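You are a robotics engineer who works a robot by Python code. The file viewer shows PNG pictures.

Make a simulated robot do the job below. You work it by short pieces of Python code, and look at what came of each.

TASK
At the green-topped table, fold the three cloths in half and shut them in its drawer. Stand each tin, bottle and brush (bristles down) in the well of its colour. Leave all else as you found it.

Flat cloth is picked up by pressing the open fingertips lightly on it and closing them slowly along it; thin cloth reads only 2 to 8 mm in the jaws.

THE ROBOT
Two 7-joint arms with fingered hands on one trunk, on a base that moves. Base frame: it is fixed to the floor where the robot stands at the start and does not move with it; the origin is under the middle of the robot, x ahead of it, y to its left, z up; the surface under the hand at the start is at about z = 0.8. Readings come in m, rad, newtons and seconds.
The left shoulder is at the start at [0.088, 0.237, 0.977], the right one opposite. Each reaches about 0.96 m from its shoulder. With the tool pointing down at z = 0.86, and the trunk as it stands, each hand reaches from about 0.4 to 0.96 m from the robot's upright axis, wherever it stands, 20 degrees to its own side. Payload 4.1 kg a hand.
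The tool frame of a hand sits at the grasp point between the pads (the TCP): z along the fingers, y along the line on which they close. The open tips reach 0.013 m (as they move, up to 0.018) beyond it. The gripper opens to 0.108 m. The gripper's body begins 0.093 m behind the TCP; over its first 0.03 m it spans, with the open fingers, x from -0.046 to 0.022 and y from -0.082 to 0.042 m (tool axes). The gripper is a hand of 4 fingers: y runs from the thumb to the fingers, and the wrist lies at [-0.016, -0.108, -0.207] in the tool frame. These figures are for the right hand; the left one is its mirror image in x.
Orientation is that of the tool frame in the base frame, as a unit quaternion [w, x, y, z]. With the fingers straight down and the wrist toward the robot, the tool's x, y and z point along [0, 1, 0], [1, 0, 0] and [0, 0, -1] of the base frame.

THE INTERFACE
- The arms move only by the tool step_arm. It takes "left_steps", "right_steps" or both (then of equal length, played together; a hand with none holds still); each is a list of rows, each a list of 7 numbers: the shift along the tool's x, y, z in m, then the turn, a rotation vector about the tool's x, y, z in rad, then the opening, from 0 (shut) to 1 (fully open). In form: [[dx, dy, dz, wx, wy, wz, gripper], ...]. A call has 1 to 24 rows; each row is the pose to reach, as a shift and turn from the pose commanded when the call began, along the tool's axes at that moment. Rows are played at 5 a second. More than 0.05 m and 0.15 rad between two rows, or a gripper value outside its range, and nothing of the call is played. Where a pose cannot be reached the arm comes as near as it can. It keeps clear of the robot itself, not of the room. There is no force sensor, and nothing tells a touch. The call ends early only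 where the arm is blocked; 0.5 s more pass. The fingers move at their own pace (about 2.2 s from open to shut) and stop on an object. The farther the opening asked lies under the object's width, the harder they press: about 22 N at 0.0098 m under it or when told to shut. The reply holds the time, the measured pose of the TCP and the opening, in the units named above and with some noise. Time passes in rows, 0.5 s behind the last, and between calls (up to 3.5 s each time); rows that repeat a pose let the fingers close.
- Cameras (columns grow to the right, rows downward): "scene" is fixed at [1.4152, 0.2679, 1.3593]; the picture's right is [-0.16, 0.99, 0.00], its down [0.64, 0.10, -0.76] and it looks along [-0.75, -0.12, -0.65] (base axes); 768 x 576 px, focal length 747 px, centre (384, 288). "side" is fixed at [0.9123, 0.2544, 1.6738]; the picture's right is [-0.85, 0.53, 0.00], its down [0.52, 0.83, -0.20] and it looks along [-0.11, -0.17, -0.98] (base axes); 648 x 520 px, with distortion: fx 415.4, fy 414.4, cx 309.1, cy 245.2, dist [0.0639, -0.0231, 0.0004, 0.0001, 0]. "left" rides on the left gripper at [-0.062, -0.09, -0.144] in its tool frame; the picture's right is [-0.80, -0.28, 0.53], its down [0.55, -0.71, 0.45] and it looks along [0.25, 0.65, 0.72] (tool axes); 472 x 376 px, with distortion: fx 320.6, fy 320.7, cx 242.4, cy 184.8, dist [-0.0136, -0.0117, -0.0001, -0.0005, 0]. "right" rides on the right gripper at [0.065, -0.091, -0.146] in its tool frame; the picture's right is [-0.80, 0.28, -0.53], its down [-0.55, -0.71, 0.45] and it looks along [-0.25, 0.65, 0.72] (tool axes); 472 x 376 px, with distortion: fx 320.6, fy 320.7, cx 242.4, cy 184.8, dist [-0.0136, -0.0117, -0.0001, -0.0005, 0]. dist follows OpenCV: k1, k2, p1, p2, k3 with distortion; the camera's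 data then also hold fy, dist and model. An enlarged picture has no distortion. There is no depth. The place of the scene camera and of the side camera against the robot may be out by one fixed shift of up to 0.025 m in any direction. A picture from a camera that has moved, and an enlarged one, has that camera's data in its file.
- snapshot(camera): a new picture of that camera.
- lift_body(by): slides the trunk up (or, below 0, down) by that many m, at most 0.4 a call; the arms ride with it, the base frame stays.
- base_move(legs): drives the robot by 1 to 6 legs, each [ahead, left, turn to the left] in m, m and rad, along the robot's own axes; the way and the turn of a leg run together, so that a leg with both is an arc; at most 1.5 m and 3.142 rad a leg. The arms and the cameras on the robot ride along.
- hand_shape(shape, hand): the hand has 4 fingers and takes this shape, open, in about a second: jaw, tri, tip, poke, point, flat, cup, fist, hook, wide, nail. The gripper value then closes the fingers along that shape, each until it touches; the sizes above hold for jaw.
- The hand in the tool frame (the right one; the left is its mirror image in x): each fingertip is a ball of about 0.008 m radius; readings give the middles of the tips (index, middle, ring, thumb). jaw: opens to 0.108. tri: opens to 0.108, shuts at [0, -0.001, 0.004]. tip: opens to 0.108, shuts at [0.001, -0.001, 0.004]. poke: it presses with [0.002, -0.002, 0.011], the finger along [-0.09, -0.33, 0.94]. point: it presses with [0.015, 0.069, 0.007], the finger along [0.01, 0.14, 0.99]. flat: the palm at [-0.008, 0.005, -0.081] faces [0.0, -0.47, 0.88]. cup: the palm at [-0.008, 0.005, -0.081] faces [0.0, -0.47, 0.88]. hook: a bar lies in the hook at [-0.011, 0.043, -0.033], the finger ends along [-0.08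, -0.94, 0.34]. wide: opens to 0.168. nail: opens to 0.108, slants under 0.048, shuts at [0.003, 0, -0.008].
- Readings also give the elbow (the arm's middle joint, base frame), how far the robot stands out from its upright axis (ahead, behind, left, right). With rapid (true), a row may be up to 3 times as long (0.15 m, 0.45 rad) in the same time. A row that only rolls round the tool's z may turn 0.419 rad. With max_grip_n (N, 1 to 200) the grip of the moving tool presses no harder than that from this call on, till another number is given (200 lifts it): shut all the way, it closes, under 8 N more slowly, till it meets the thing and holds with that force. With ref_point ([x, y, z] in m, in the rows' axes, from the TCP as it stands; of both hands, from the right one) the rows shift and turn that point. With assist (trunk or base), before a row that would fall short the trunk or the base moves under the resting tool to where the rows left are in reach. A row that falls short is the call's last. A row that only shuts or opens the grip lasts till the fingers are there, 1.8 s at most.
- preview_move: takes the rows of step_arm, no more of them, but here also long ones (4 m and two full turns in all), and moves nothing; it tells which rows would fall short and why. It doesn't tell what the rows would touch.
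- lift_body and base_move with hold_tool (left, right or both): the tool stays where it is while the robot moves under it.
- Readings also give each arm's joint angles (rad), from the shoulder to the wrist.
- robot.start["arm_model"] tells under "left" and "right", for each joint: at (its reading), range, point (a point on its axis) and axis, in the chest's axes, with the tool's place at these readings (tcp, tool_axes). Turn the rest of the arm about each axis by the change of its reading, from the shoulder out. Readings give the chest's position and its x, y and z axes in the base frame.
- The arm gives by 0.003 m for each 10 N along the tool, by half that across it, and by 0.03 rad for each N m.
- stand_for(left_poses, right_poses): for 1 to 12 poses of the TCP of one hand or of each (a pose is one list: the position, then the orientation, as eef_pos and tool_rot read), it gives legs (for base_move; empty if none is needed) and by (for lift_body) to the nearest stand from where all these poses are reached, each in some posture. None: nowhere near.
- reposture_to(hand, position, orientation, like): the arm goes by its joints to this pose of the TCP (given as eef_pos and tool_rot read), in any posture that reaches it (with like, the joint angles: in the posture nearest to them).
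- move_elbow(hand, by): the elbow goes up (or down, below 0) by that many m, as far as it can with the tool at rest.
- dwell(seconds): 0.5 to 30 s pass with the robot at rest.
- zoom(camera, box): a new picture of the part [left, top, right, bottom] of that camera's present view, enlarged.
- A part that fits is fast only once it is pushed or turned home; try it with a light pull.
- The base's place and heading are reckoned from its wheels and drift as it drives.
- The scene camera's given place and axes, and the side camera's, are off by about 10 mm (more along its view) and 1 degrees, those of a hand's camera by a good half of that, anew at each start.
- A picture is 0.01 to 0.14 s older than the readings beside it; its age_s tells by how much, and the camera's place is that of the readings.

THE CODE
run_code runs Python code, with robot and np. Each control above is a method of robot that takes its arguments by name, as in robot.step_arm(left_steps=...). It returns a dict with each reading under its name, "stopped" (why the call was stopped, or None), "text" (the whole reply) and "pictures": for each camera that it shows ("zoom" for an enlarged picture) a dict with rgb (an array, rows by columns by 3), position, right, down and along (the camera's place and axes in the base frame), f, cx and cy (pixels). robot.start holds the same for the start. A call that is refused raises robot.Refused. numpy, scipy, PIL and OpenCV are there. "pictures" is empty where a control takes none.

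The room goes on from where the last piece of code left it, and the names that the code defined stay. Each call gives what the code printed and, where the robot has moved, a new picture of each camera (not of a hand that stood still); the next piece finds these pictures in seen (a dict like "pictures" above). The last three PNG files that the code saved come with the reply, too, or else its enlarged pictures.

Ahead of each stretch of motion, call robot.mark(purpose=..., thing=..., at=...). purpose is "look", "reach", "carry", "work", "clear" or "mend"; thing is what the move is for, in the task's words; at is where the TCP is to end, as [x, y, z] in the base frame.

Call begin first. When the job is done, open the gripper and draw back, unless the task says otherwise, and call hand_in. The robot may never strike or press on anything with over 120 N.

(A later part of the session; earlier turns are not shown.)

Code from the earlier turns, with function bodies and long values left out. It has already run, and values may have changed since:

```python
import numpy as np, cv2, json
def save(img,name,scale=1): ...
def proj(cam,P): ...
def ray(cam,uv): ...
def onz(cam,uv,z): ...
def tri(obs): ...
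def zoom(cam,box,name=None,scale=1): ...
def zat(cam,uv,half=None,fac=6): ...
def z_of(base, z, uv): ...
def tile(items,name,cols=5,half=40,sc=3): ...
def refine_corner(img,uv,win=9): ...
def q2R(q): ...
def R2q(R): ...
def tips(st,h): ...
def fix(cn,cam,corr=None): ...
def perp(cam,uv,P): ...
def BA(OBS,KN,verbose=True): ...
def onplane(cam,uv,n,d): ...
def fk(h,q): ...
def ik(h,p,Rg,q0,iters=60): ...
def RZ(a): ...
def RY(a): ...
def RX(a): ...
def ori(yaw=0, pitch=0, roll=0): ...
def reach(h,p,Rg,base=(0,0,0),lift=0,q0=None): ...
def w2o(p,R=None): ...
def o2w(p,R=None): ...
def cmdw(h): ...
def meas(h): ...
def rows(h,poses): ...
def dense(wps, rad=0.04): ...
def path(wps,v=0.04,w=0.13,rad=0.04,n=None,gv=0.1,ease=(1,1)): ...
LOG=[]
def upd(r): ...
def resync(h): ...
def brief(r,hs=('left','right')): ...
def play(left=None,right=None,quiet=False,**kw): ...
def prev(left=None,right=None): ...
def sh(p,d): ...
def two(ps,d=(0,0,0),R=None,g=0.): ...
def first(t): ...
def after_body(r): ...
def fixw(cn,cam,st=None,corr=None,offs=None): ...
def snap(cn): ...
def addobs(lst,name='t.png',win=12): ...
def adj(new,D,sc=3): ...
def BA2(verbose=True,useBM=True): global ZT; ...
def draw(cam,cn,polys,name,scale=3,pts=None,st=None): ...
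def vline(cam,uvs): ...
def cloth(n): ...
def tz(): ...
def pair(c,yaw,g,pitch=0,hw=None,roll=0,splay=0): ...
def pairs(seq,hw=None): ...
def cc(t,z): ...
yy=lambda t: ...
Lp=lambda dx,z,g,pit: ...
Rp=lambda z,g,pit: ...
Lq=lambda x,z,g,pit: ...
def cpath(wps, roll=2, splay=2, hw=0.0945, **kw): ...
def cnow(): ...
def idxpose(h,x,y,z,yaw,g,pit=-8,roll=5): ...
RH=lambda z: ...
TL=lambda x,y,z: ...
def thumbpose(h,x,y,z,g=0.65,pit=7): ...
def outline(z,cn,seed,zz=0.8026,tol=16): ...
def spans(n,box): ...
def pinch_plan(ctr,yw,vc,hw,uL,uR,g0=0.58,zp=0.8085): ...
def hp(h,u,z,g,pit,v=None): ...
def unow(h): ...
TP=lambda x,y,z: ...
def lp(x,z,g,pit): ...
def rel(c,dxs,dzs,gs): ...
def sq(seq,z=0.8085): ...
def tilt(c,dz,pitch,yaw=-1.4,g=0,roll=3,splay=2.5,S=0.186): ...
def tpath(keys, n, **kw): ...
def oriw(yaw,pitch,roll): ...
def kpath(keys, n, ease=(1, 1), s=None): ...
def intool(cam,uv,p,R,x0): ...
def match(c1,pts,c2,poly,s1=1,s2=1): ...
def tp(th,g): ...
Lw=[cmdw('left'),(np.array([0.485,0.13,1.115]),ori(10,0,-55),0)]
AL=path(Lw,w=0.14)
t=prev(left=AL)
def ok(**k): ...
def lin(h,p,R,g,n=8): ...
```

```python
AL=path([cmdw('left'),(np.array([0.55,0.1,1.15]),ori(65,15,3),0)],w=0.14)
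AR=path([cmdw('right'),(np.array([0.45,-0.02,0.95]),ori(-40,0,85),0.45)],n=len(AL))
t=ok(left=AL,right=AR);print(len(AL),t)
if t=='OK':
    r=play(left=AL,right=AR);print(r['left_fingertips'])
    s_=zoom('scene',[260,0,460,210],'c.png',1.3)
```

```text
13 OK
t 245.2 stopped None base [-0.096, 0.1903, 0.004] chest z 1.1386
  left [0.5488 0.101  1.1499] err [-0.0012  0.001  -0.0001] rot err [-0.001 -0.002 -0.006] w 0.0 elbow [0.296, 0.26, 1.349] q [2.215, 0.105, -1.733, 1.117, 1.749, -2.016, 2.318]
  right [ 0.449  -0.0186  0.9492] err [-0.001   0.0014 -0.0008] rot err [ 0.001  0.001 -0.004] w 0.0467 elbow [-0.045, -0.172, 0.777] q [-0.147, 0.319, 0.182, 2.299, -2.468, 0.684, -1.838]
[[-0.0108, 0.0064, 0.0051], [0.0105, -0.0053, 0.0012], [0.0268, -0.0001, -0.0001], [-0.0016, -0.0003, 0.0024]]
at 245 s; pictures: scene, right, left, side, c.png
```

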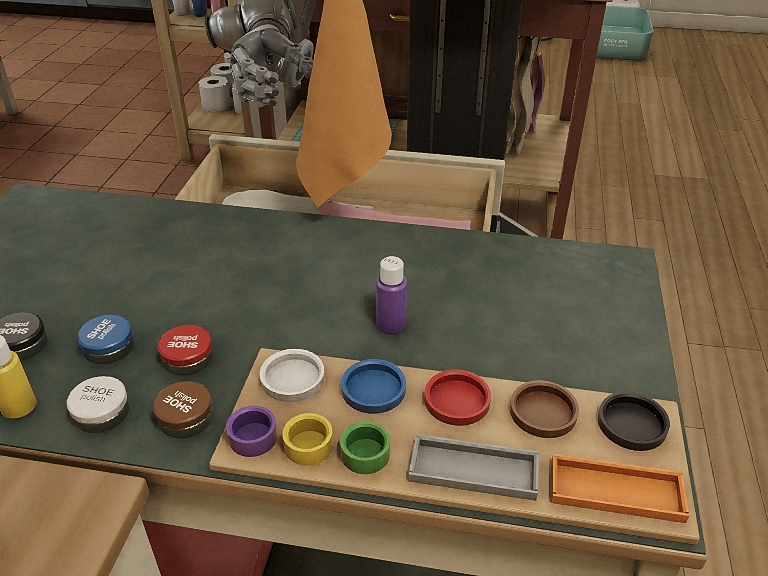

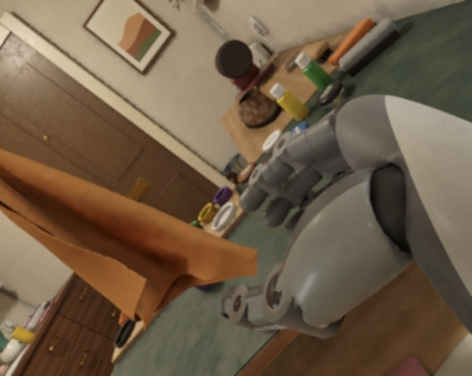

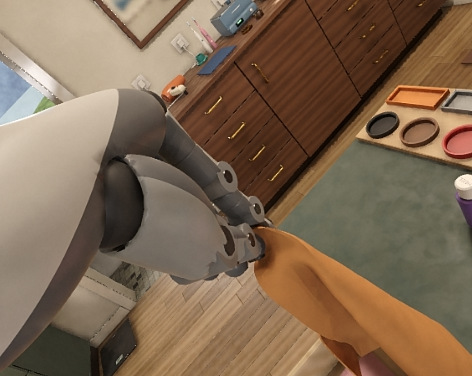

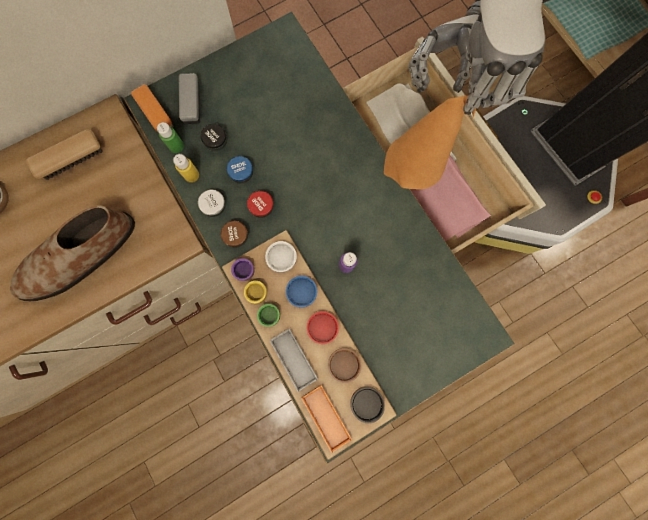

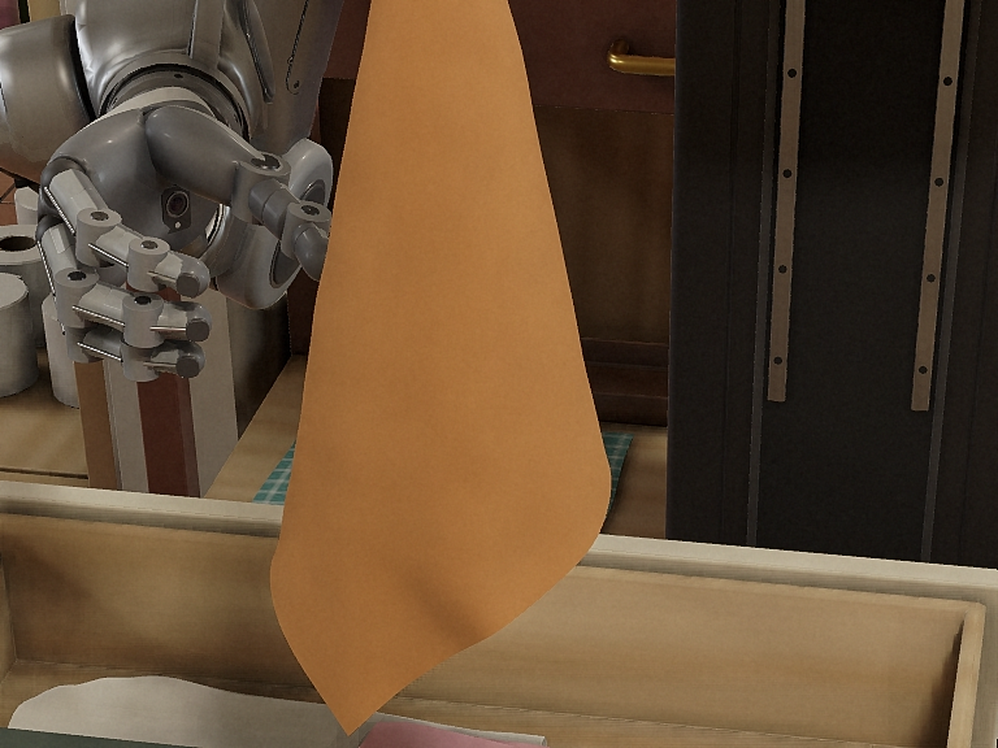

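```python
zr=zoom('right',[0,150,270,366],'b.png',2);zl=zoom('left',[260,230,472,376],'a.png',2);zsi=zoom('side',[375,85,485,200],'c.png',1.5)
```

```text
at 246 s; pictures: b.png, a.png, c.png
```

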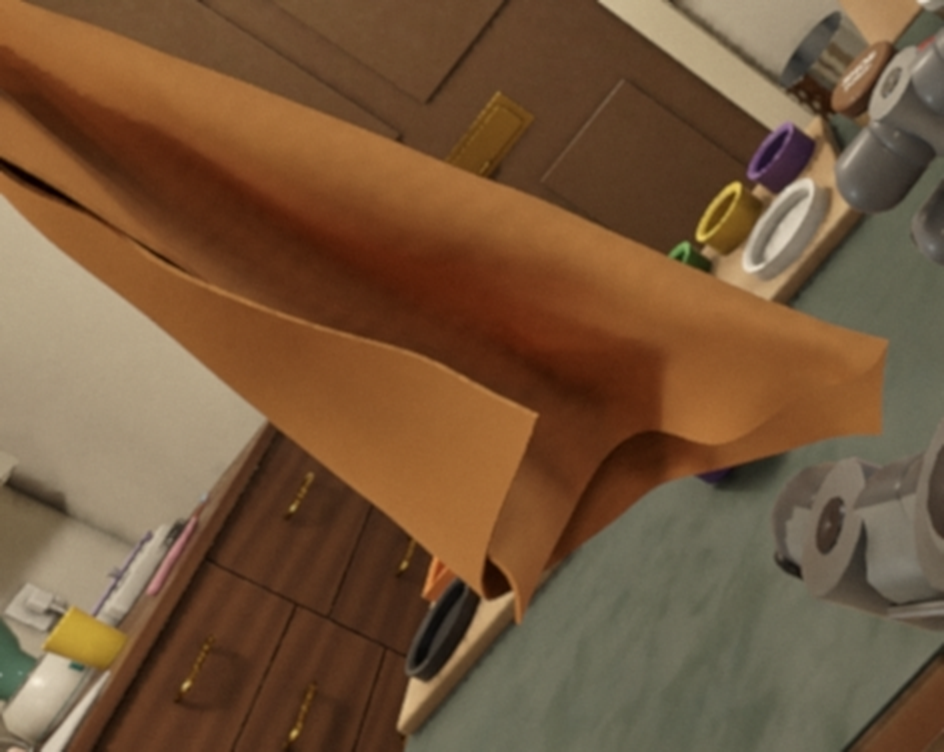

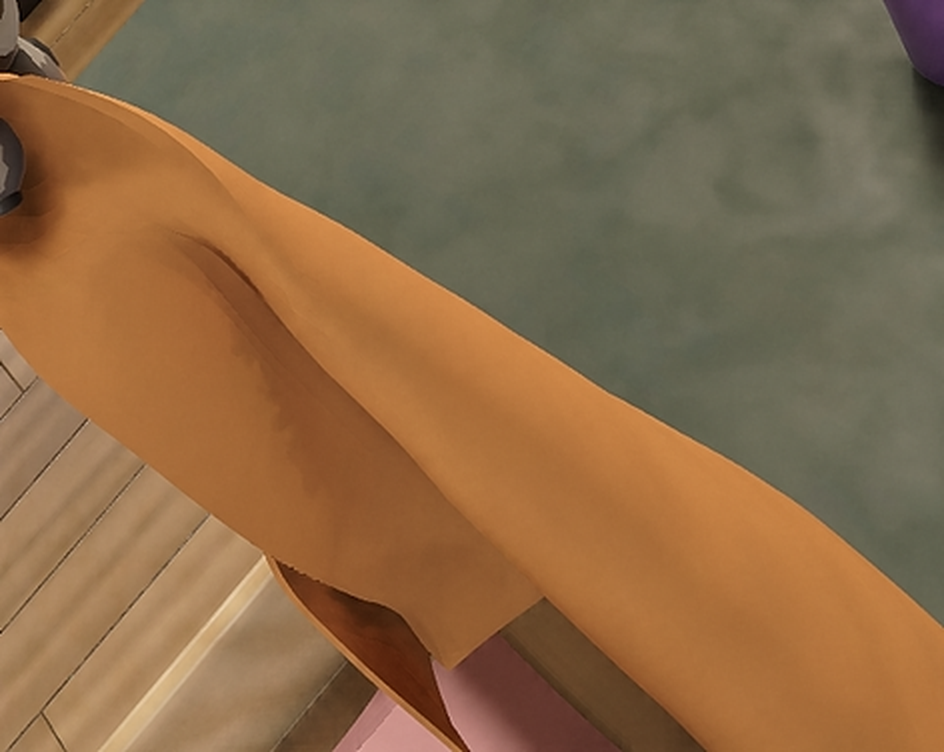

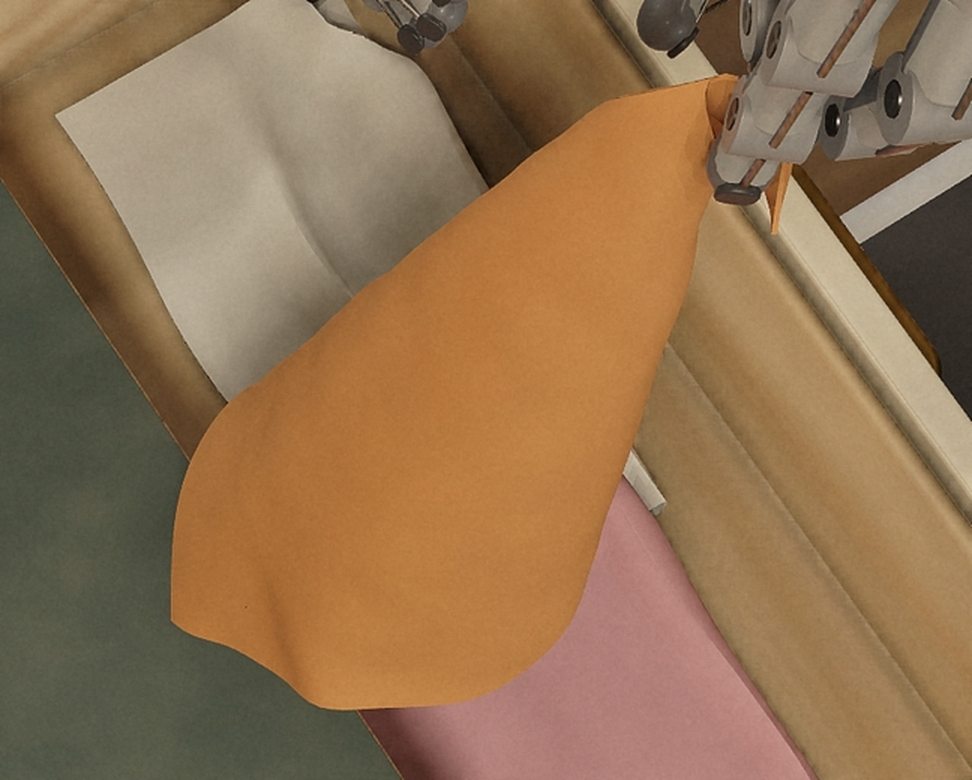

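```python
cr,cl=fixw('right',zr),fixw('left',zl)
print('fl',tri([(cr,np.array((538,414))/2),(cl,np.array((474,763))/2)]))
print('nr',tri([(cr,np.array((520,622))/2),(cl,np.array((451,668))/2)]))
print('up edge');match(cr,[(480,385),(410,352),(320,327),(200,283),(120,232)],cl,[(474,763),(400,700),(330,630),(290,592),(265,555),(200,508)],2,2)
print('down edge');match(cr,[(525,450),(508,500),(488,555)],cl,[(474,763),(452,725),(440,685),(430,655)],2,2)
print(meas('right')[0],cr['position'])
```

```text
fl (array([0.5272, 0.0768, 0.9658]), [0.008130057571826438, 0.008130057571826313])
nr (array([0.5296, 0.1186, 0.9298]), [0.0027419059218194175, 0.002741905921819265])
up edge
(480, 385) [0.5275 0.0743 0.9804] 0.0088
(410, 352) [0.5275 0.0717 0.9969] 0.0001
(320, 327) [0.5279 0.0779 1.0164] 0.0001
(200, 283) [0.5301 0.0846 1.0428] 0.0001
(120, 232) [0.5331 0.0852 1.0625] 0.0001
down edge
(525, 450) [0.5255 0.0821 0.9619] 0.0093
(508, 500) [0.5231 0.0893 0.9564] 0.0001
(488, 555) [0.5299 0.1095 0.9489] 0.0
[ 0.449  -0.0186  0.9492] [ 0.2832 -0.0644  1.0317]
at 246 s; pictures: none, as the robot has not moved
```

```python
d=ray(cr,np.array((538,414))/2)[0];o=cr['position']
for x in(0.515,0.526,0.535): print(o+d*(x-o[0])/d[0])
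c0_=o+d*(0.526-o[0])/d[0];cr1=cr;zr1=zr
Rg=ori(-12,0,85)
AR=path([cmdw('right'),(c0_+[-0.008,-0.04,0.0],Rg,0.45)],v=0.025,w=0.1)
t=ok(right=AR);print(len(AR),t)
if t=='OK':
    r=play(right=AR)
    zr=zoom('right',[40,140,300,350],'b.png',2);zsi=zoom('side',[385,75,485,175],'c.png',1.5);zs=zoom('scene',[260,40,400,160],'a.png',1.3)
```

```text
[0.515  0.0617 0.9668]
[0.526  0.0677 0.9637]
[0.535  0.0726 0.9612]
7 OK
t 247.8 stopped None base [-0.096, 0.1903, 0.004] chest z 1.1386
  right [0.5168 0.0284 0.9637] err [-0.0012  0.0007 -0.    ] rot err [ 0.001 -0.001  0.   ] w 0.0467 elbow [0.087, -0.291, 0.861] q [0.192, 0.726, -0.188, 1.848, -1.566, 0.452, -2.396]
at 248 s; pictures: scene, right, side, b.png, c.png, a.png
```

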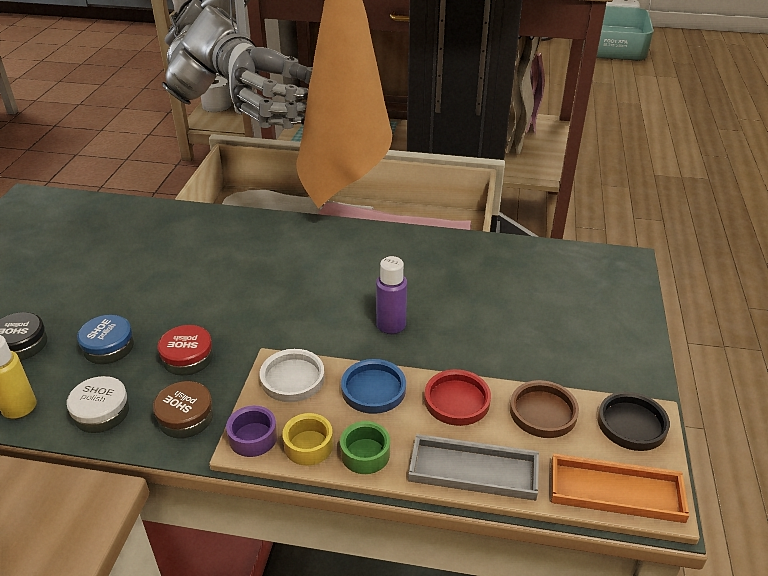

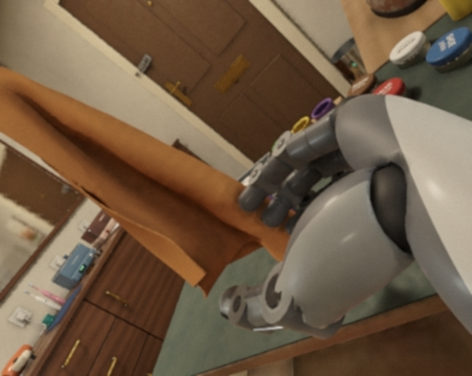

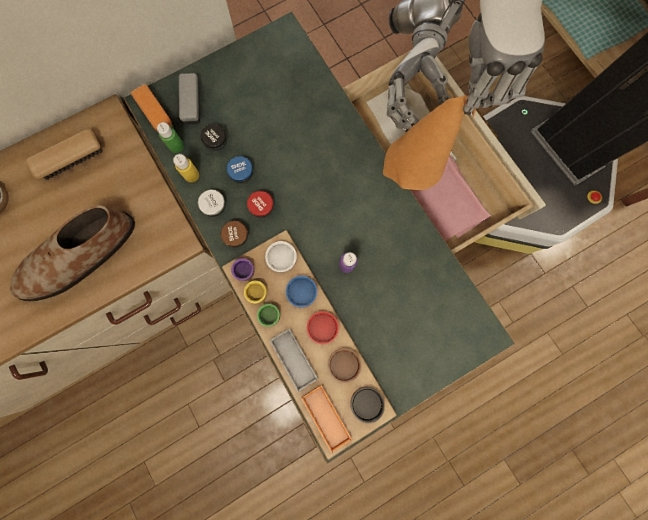

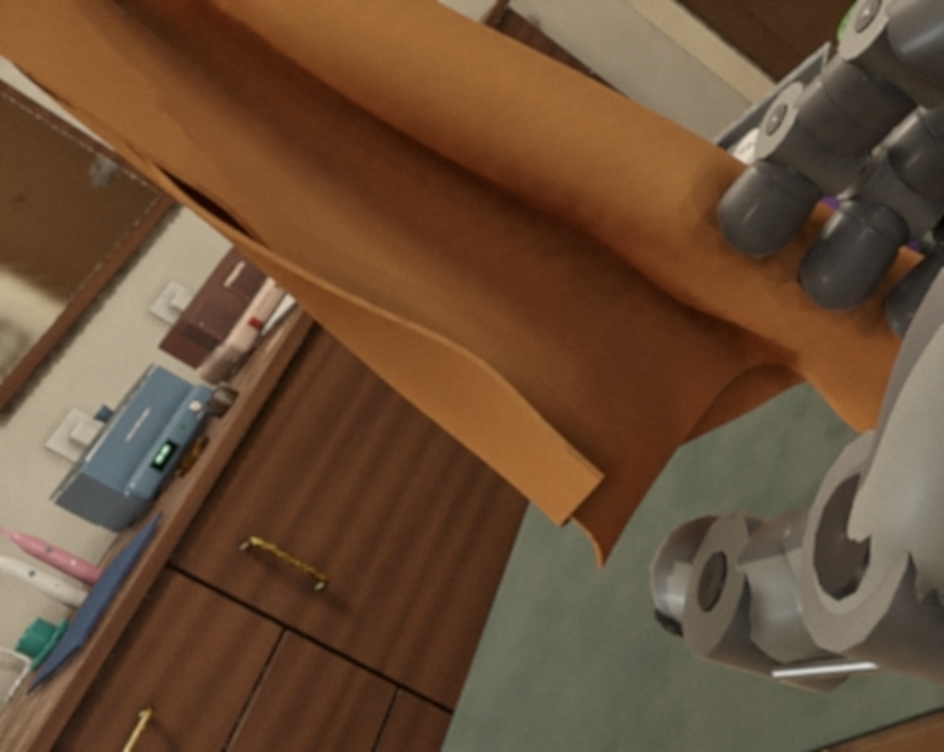

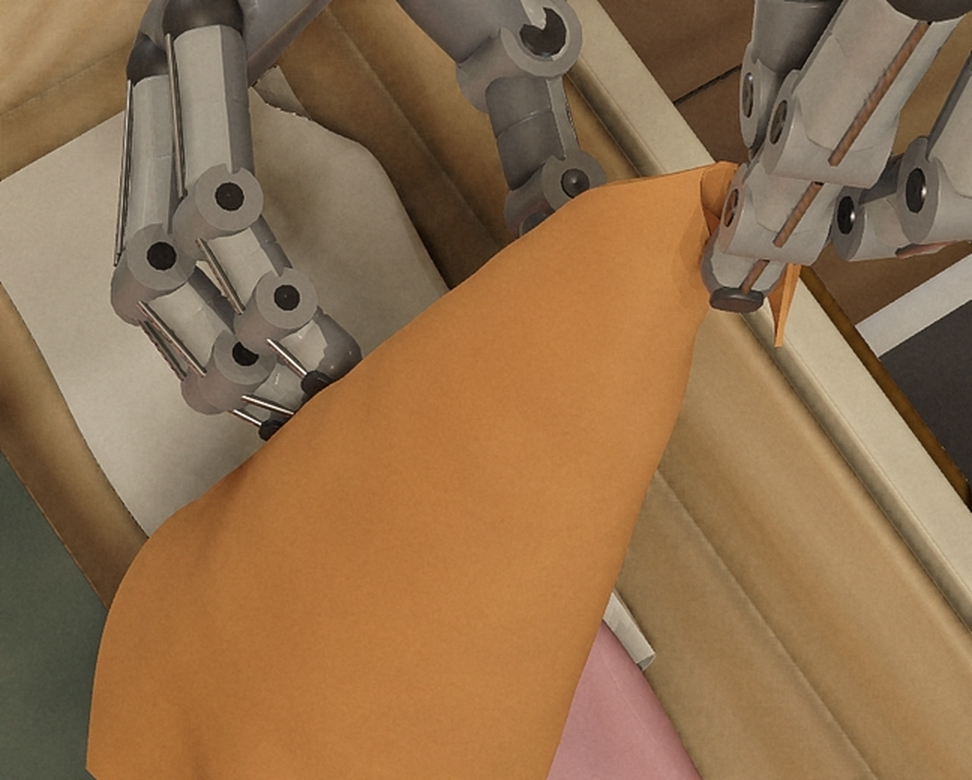

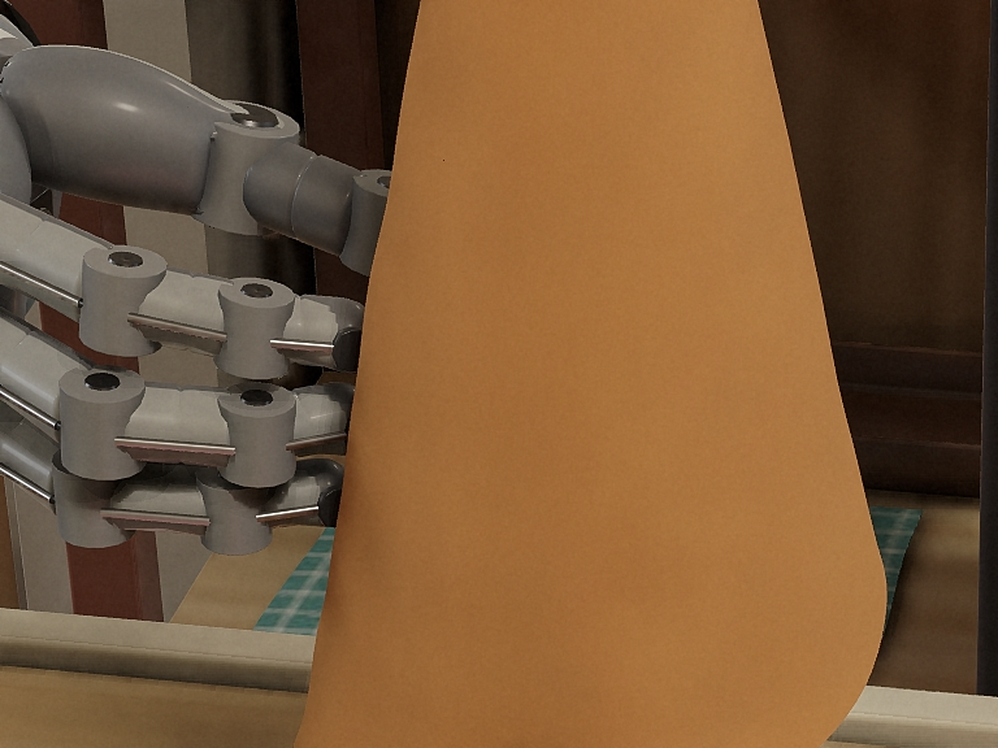

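```python
cr=fixw('right',zr)
FL=tri([(cr1,np.array((538,414))/2),(cr,np.array((605,476))/2)]);print('fl',FL)
print('nr',tri([(cr1,np.array((520,622))/2),(cr,np.array((602,569))/2)]))
print('up edge');match(cr,[(560,437),(515,390),(470,352),(400,320),(300,275)],cr1,[(538,414),(480,385),(410,352),(320,327),(200,283),(120,232)],2,2)
print('down edge');match(cr,[(585,498),(565,522)],cr1,[(538,414),(525,450),(508,500),(488,555)],2,2)
print('nr lower edge');match(cr,[(635,515),(680,445),(725,385),(760,365)],cr1,[(520,622),(550,555),(590,480),(620,445),(660,432),(720,445)],2,2)
print(tips('right') if callable(tips) else '')
```

```text
fl (array([0.5074, 0.0578, 0.9695]), [0.0006185311920408236, 0.0006185311920406158])
nr (array([0.5398, 0.1297, 0.9269]), [0.0006822815403777703, 0.0006822815403776879])
up edge
(560, 437) [0.5109 0.0603 0.9794] 0.0003
(515, 390) [0.5182 0.0654 0.9882] 0.0001
(470, 352) [0.5227 0.0689 0.9975] 0.0001
(400, 320) [0.524  0.0736 1.0103] 0.0001
(300, 275) [0.524  0.078  1.0286] 0.0002
down edge
(585, 498) [0.5328 0.1008 0.9516] 0.0
(565, 522) [0.5333 0.1121 0.9484] 0.0012
nr lower edge
(635, 515) [0.5584 0.1308 0.9221] 0.0001
(680, 445) [0.5731 0.1164 0.9223] 0.0001
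(725, 385) [0.5905 0.1071 0.9187] 0.0
(760, 365) [0.5938 0.097  0.9159] 0.0002
Traceback (most recent call last):
  File "code146", line 7, in <module>
    print(tips('right') if callable(tips) else '')
          ~~~~^^^^^^^^^
TypeError: tips() missing 1 required positional argument: 'h'
at 248 s; pictures: none, as the robot has not moved
```

```python
Rg=ori(-35,-6,90);bis=np.array([0.614,0.73,0.30]);Pg=FL[0]+0.019*bis-0.003*Rg[:,2]
print(Pg,Rg[:,2])
AR=path([cmdw('right'),(Pg-0.025*Rg[:,2],Rg,0.38),(Pg,Rg,0.30)],v=0.014,w=0.12,rad=0.012)+[(Pg,Rg,g) for g in(0.2,0.11,0.03,0.0)]
t=ok(right=AR);print(len(AR),t)
if t=='OK':
    robot.mark(purpose='mend',thing='orange cloth',at=list(Pg))
    r=play(right=AR);print(r['right_fingertips'])
    zr=zoom('right',[130,150,310,300],'b.png',2)
```

```text
[0.5174 0.0692 0.9752] [ 0.5736  0.8192 -0.    ]
12 OK
t 253.2 stopped None base [-0.096, 0.1903, 0.004] chest z 1.1386
  right [0.5162 0.0708 0.9747] err [-0.0012  0.0015 -0.0005] rot err [ 0.002 -0.001 -0.006] w 0.0013 elbow [0.056, -0.134, 0.772] q [0.103, 0.232, 0.031, 2.189, -2.646, 0.771, -1.635]
[[0.0077, 0.0103, 0.0053], [-0.0108, 0.0044, 0.0042], [-0.027, 0.0012, 0.0009], [0.0005, -0.0109, 0.0025]]
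at 253 s; pictures: scene, right, side, b.png
```

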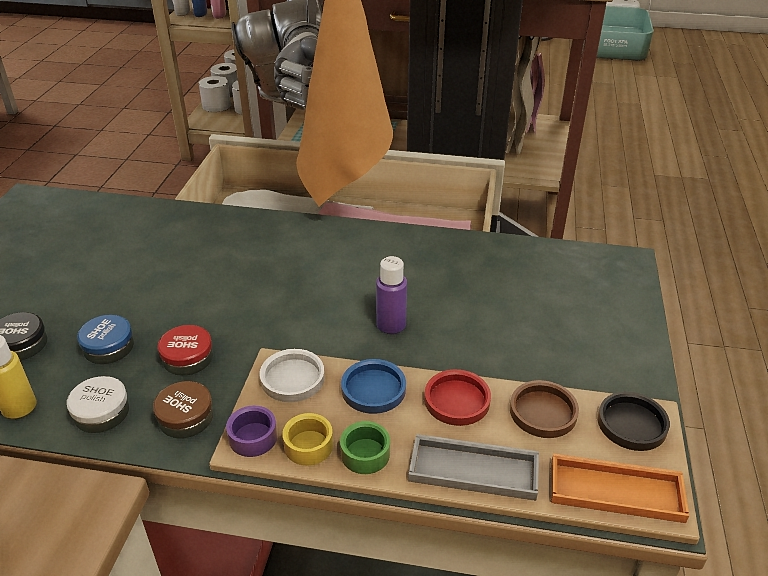

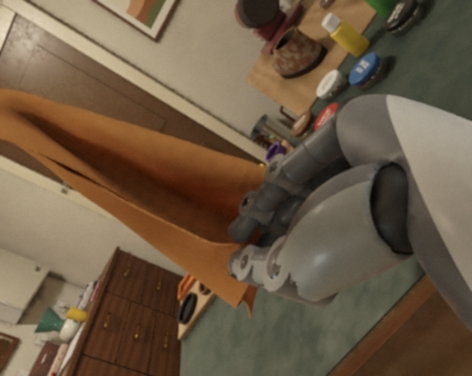

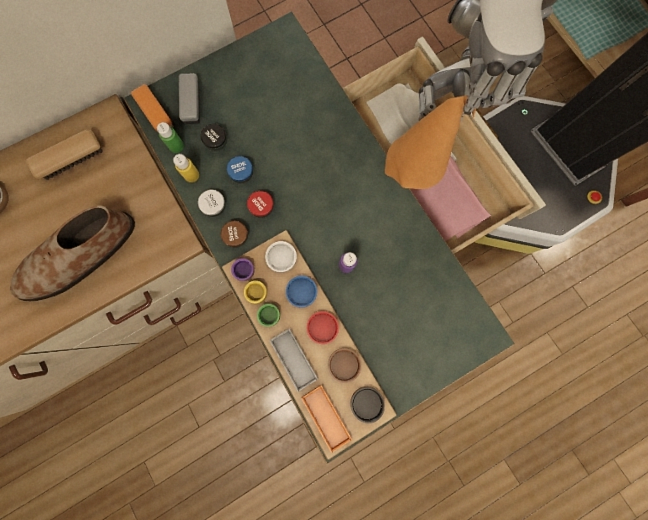

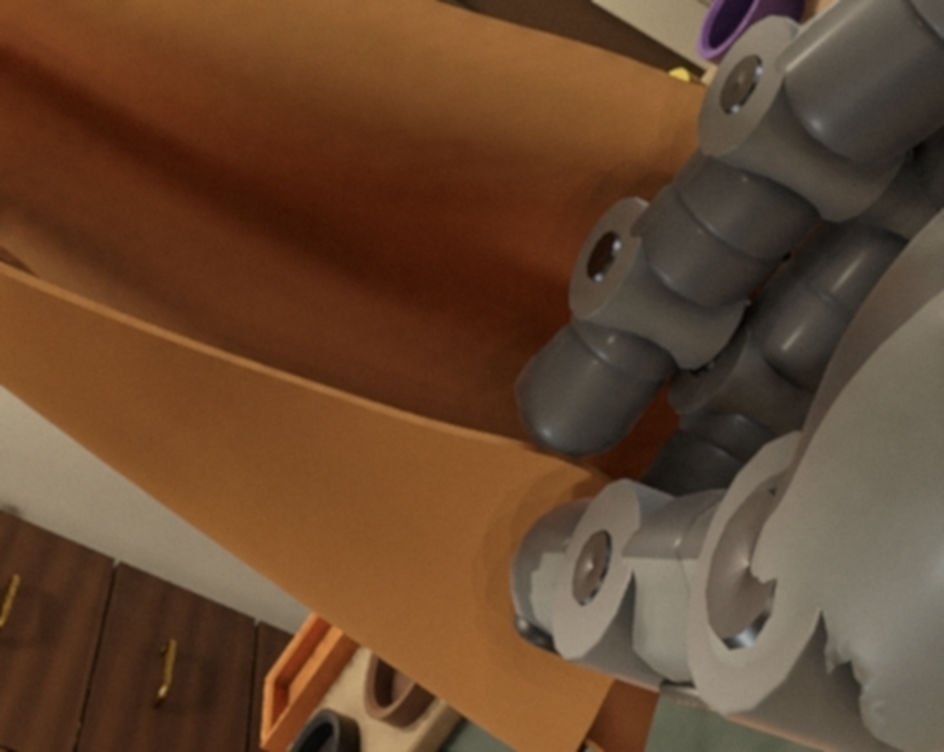

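```python
AL=path([cmdw('left'),(np.array([0.53,0.15,1.12]),ori(40,10,-15),0),(np.array([0.51,0.17,1.04]),ori(12,3,-50),0)],n=12)
AR=path([cmdw('right'),(np.array([0.51,0.025,1.02]),ori(-20,0,70),0),(np.array([0.50,0.02,1.11]),ori(-5,8,20),0)],n=12)
print(max(np.linalg.norm(a[0]-b[0]) for a,b in zip(AL,AR)))
t=ok(left=AL,right=AR);print(t)
if t=='OK':
    r=play(left=AL,right=AR);print(r['right_fingertips'])
    zr=zoom('right',[130,170,310,320],'b.png',2)
```

```text
0.17526306511588882
OK
t 260.2 stopped None base [-0.096, 0.1903, 0.004] chest z 1.1364
  left [0.508  0.1719 1.0409] err [-0.002   0.0019  0.0009] rot err [ 0.004 -0.004 -0.002] w 0.0 elbow [0.308, 0.648, 1.215] q [1.546, 1.011, -1.634, 2.314, 0.298, -0.955, 2.71]
  right [0.4991 0.0215 1.1106] err [-0.0009  0.0015  0.0006] rot err [-0.004 -0.001 -0.001] w 0.0 elbow [0.275, -0.306, 1.09] q [1.016, 0.988, -0.255, 2.04, -2.059, 1.665, -2.051]
[[0.0125, 0.008, 0.0053], [-0.0098, -0.0036, 0.0004], [-0.0273, 0.0038, 0.0], [0.0039, 0.0063, -0.0008]]
at 260 s; pictures: scene, right, left, side, b.png
```

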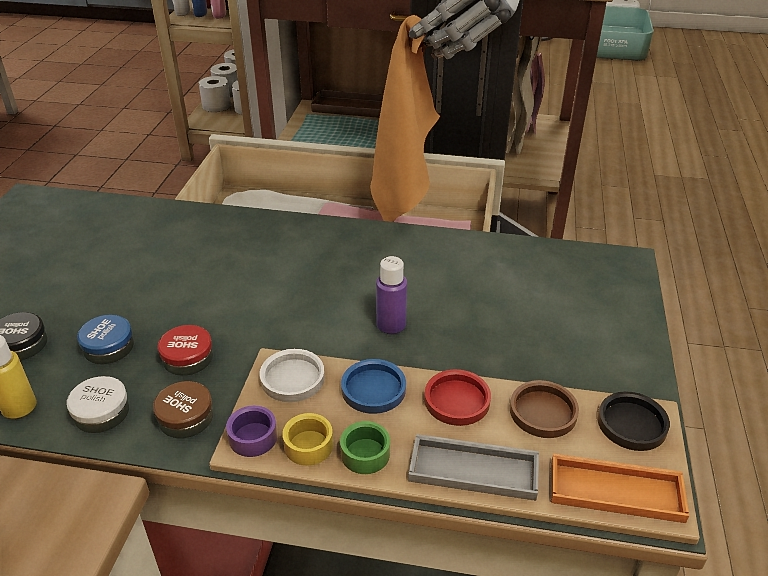

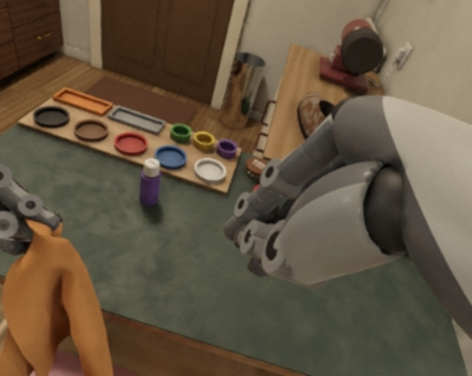

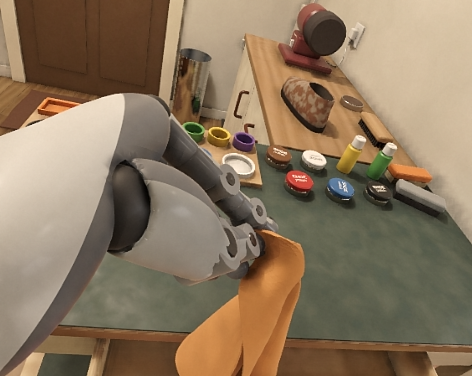

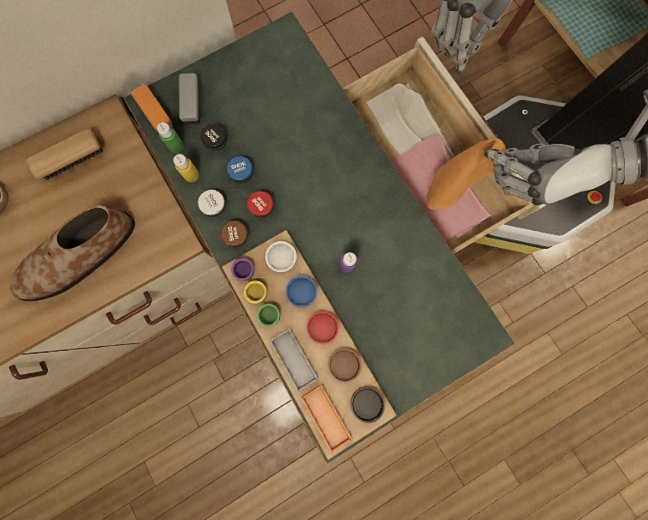

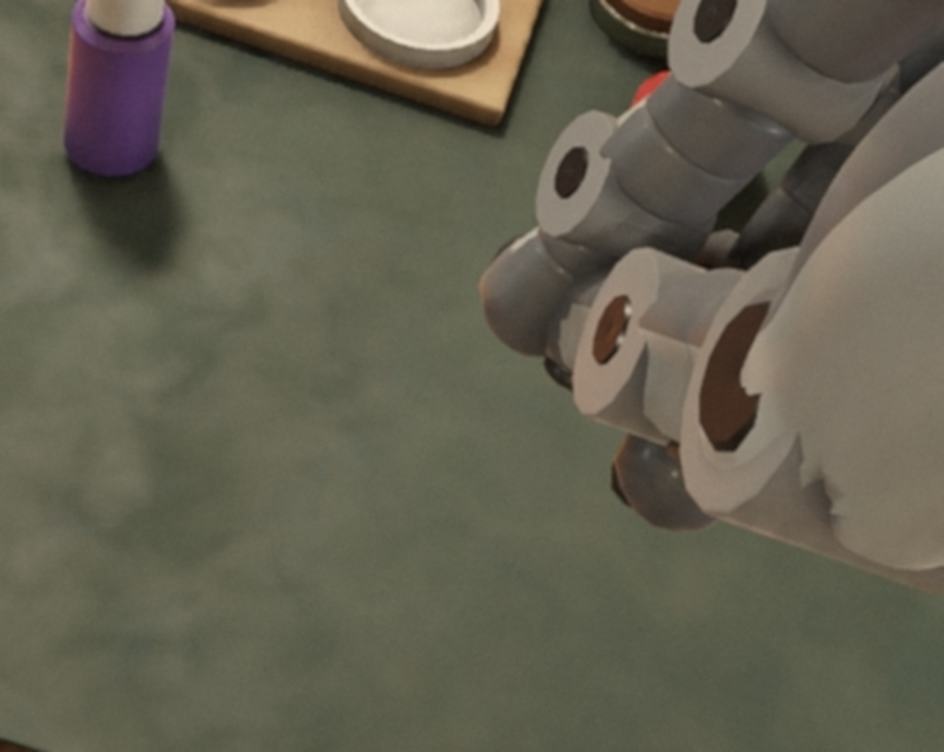

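```python
last={}
for r_ in LOG:
    for h in('left','right'):
        if h+'_fingertips' in r_ and r_[h+'_width']<0.006:
            f=np.array(r_[h+'_fingertips']);key=tuple(np.round(f[[0,1,3],1]*500))
            if last.get(h)!=key:
                last[h]=key;print(r_['t'],h,r_[h+'_width'],'idx',f[0],'mid',f[1],'th',f[3],'d',np.linalg.norm(f[0]-f[3]).round(4),np.linalg.norm(f[1]-f[3]).round(4),'z',r_[h+'_eef_pos'][2])
```

```text
28.7 left 0.0 idx [-0.0086  0.0043  0.0047] mid [0.0098 0.0004 0.0016] th [-0.0019 -0.0019  0.0035] d 0.0092 0.0121 z 0.814
28.7 right 0.0 idx [0.0095 0.0044 0.0055] mid [-0.0103  0.0022  0.0044] th [ 0.0019 -0.0024  0.0042] d 0.0103 0.013 z 0.8139
57.6 right 0.0045 idx [0.0089 0.0121 0.0037] mid [-0.0104  0.0086  0.0032] th [ 0.0025 -0.0031  0.0014] d 0.0167 0.0175 z 0.8129
60.9 right 0.0035 idx [0.0096 0.0092 0.0044] mid [-0.0103  0.0093  0.0028] th [ 0.002  -0.0025  0.001 ] d 0.0144 0.0171 z 0.8129
68.9 right 0.0032 idx [0.0096 0.0092 0.0044] mid [-0.0111  0.0075  0.0027] th [ 0.002  -0.0025  0.001 ] d 0.0144 0.0166 z 0.9321
77.2 left 0.0032 idx [-0.0083  0.0125  0.004 ] mid [0.01   0.0094 0.0043] th [-0.0029 -0.0006  0.0009] d 0.0145 0.0167 z 0.7156
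106.5 left 0.0058 idx [-0.0086  0.0098  0.004 ] mid [0.0097 0.0062 0.001 ] th [-0.0034  0.0029 -0.002 ] d 0.0105 0.0138 z 0.8134
153.4 left 0.0051 idx [-0.0085  0.0217  0.0035] mid [0.01   0.0092 0.0045] th [-0.0005 -0.0094  0.0039] d 0.0321 0.0214 z 0.8149
155.8 left 0.0003 idx [-0.0082  0.0133  0.0035] mid [0.01   0.0092 0.0045] th [-0.0012 -0.0003  0.0029] d 0.0153 0.0148 z 0.8145
155.8 right 0.0042 idx [0.0081 0.0164 0.0035] mid [-0.0099  0.0113  0.0047] th [0.0026 0.0008 0.0019] d 0.0166 0.0166 z 0.8151
163.9 left 0.0 idx [-0.0095  0.0153  0.0023] mid [0.01   0.0092 0.0045] th [-0.0015  0.0003  0.0021] d 0.017 0.0147 z 0.9326
172.2 right 0.0042 idx [0.0077 0.0172 0.0031] mid [-0.0099  0.0113  0.0047] th [0.0029 0.002  0.0022] d 0.016 0.016 z 0.88
178.6 right 0.0042 idx [0.0077 0.0166 0.0039] mid [-0.0099  0.0113  0.0047] th [0.0027 0.0027 0.0013] d 0.015 0.0156 z 0.7309
189.7 left 0.0 idx [-0.0095  0.0153  0.0023] mid [0.01   0.0092 0.0045] th [-0.0027  0.0014  0.0026] d 0.0155 0.015 z 0.7446
189.7 right 0.0035 idx [0.0082 0.0181 0.0037] mid [-0.0091  0.0118  0.0042] th [0.0031 0.0042 0.0013] d 0.015 0.0147 z 0.7475
198.0 right 0.0 idx [0.0103 0.0055 0.0046] mid [-0.0089  0.0053  0.0069] th [ 0.0004 -0.0111  0.0049] d 0.0193 0.019 z 0.7187
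200.6 right 0.0 idx [0.0089 0.0034 0.0051] mid [-0.0066  0.0047  0.0061] th [ 0.0005 -0.0087  0.0044] d 0.0147 0.0153 z 0.7948
203.4 right 0.0 idx [0.0089 0.0034 0.0051] mid [-0.007   0.0055  0.0065] th [ 0.0005 -0.0087  0.0044] d 0.0147 0.0162 z 0.8645
205.9 right 0.0 idx [0.0089 0.0034 0.0051] mid [-0.0073  0.0038  0.0059] th [ 0.0005 -0.0087  0.0044] d 0.0147 0.0148 z 1.0597
219.0 left 0.0 idx [-0.009   0.006   0.0053] mid [0.0094 0.0027 0.0046] th [-0.0009 -0.0088  0.0043] d 0.0169 0.0154 z 0.8837
223.1 left 0.0 idx [-0.0111  0.006   0.0063] mid [ 0.0096 -0.0054  0.0022] th [-0.0022 -0.001   0.0031] d 0.0118 0.0126 z 1.0801
229.1 left 0.0 idx [-0.0113  0.0073  0.0052] mid [ 0.0095 -0.0042  0.0014] th [-0.0016 -0.0003  0.0024] d 0.0126 0.0118 z 1.1101
238.7 left 0.0 idx [-0.0111  0.0054  0.0054] mid [ 0.0105 -0.0053  0.0012] th [-0.0016 -0.0003  0.0024] d 0.0115 0.0131 z 1.1154
253.2 right 0.0013 idx [0.0077 0.0103 0.0053] mid [-0.0108  0.0044  0.0042] th [ 0.0005 -0.0109  0.0025] d 0.0226 0.0191 z 0.9747
260.2 left 0.0 idx [-0.0136  0.0068  0.0055] mid [ 0.0112 -0.0076  0.0004] th [-0.0034  0.0012  0.0021] d 0.0121 0.0171 z 1.0409
260.2 right 0.0 idx [0.0125 0.008  0.0053] mid [-0.0098 -0.0036  0.0004] th [ 0.0039  0.0063 -0.0008] d 0.0107 0.0169 z 1.1106
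at 260 s; pictures: none, as the robot has not moved
```

```python
AL=path([cmdw('left'),(np.array([0.535,0.15,1.12]),ori(38,10,-22),0),(np.array([0.55,0.1,1.15]),ori(65,15,3),0)],n=13)
Rg=ori(-30,-4,88)
AR=path([cmdw('right'),(np.array([0.48,-0.02,1.03]),ori(-15,3,55),0.4),(np.array([0.475,0.005,0.97]),Rg,0.45)],n=11,gv=0.2)
AR+=[AR[-1]]*2
t=ok(left=AL,right=AR);print(t)
if t=='OK':
    r=play(left=AL,right=AR);print(r['left_fingertips'])
    zr=zoom('right',[20,150,290,366],'b.png',2);zl=zoom('left',[260,230,472,376],'a.png',2)
```

```text
OK
t 267.2 stopped None base [-0.096, 0.1903, 0.004] chest z 1.138
  left [0.5483 0.1019 1.151 ] err [-0.0017  0.0019  0.001 ] rot err [-0.004  0.002 -0.002] w 0.0 elbow [0.291, 0.257, 1.354] q [2.236, 0.101, -1.766, 1.112, 1.785, -1.995, 2.307]
  right [0.4738 0.0059 0.9694] err [-0.0012  0.0009 -0.0006] rot err [-0.001  0.001 -0.001] w 0.0461 elbow [0.009, -0.21, 0.792] q [-0.016, 0.429, 0.126, 2.182, -2.258, 0.688, -1.84]
[[-0.0118, 0.0071, 0.006], [0.0112, -0.0076, 0.0004], [0.0268, -0.0001, -0.0001], [-0.0034, 0.0012, 0.0021]]
at 268 s; pictures: scene, right, left, side, b.png, a.png
```

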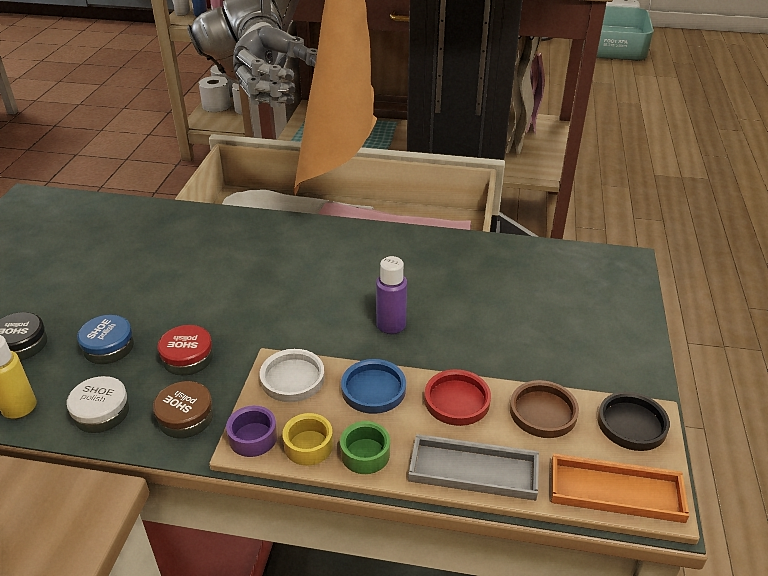

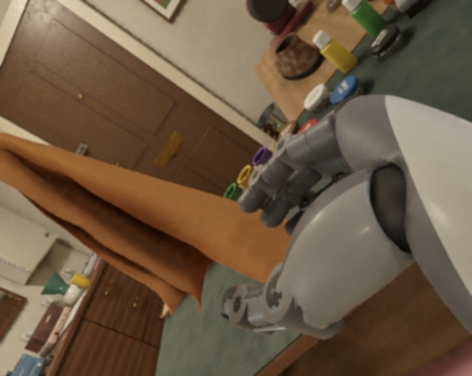

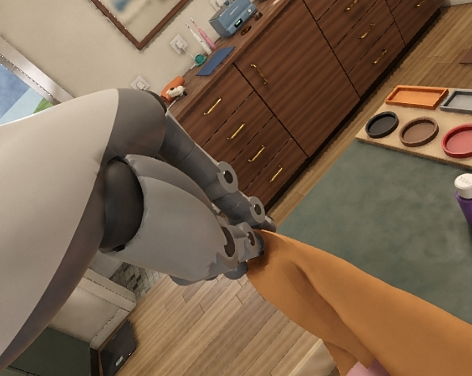

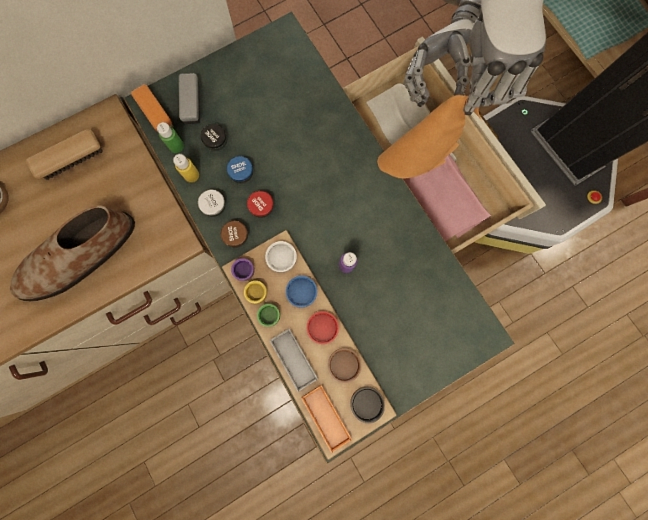

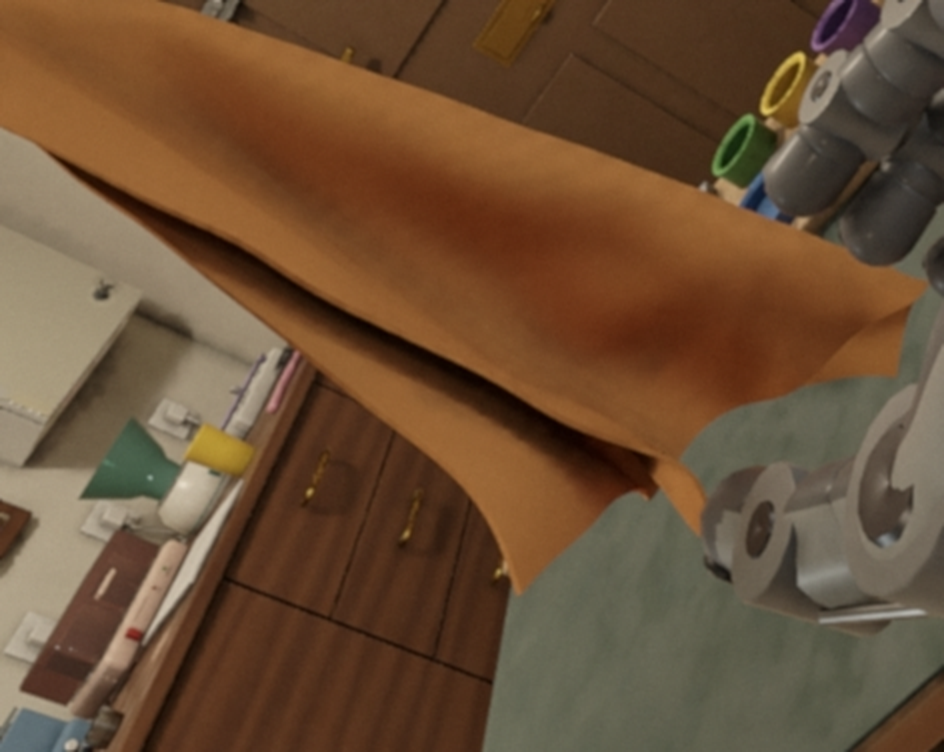

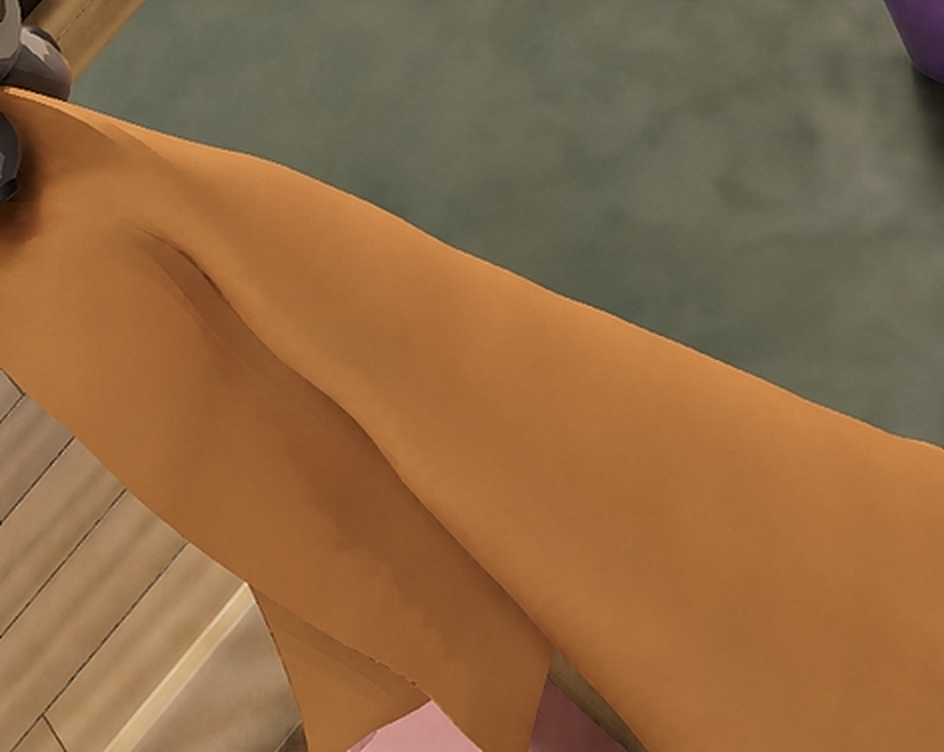

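```python
zr=zoom('right',[120,230,260,342],'b.png',2);zsi=zoom('side',[420,110,490,180],'c.png',1.5);zs=zoom('scene',[290,70,400,200],'a.png',1.3);zl=zoom('left',[260,230,472,376])
```

```text
at 272 s; pictures: b.png, c.png, a.png
```

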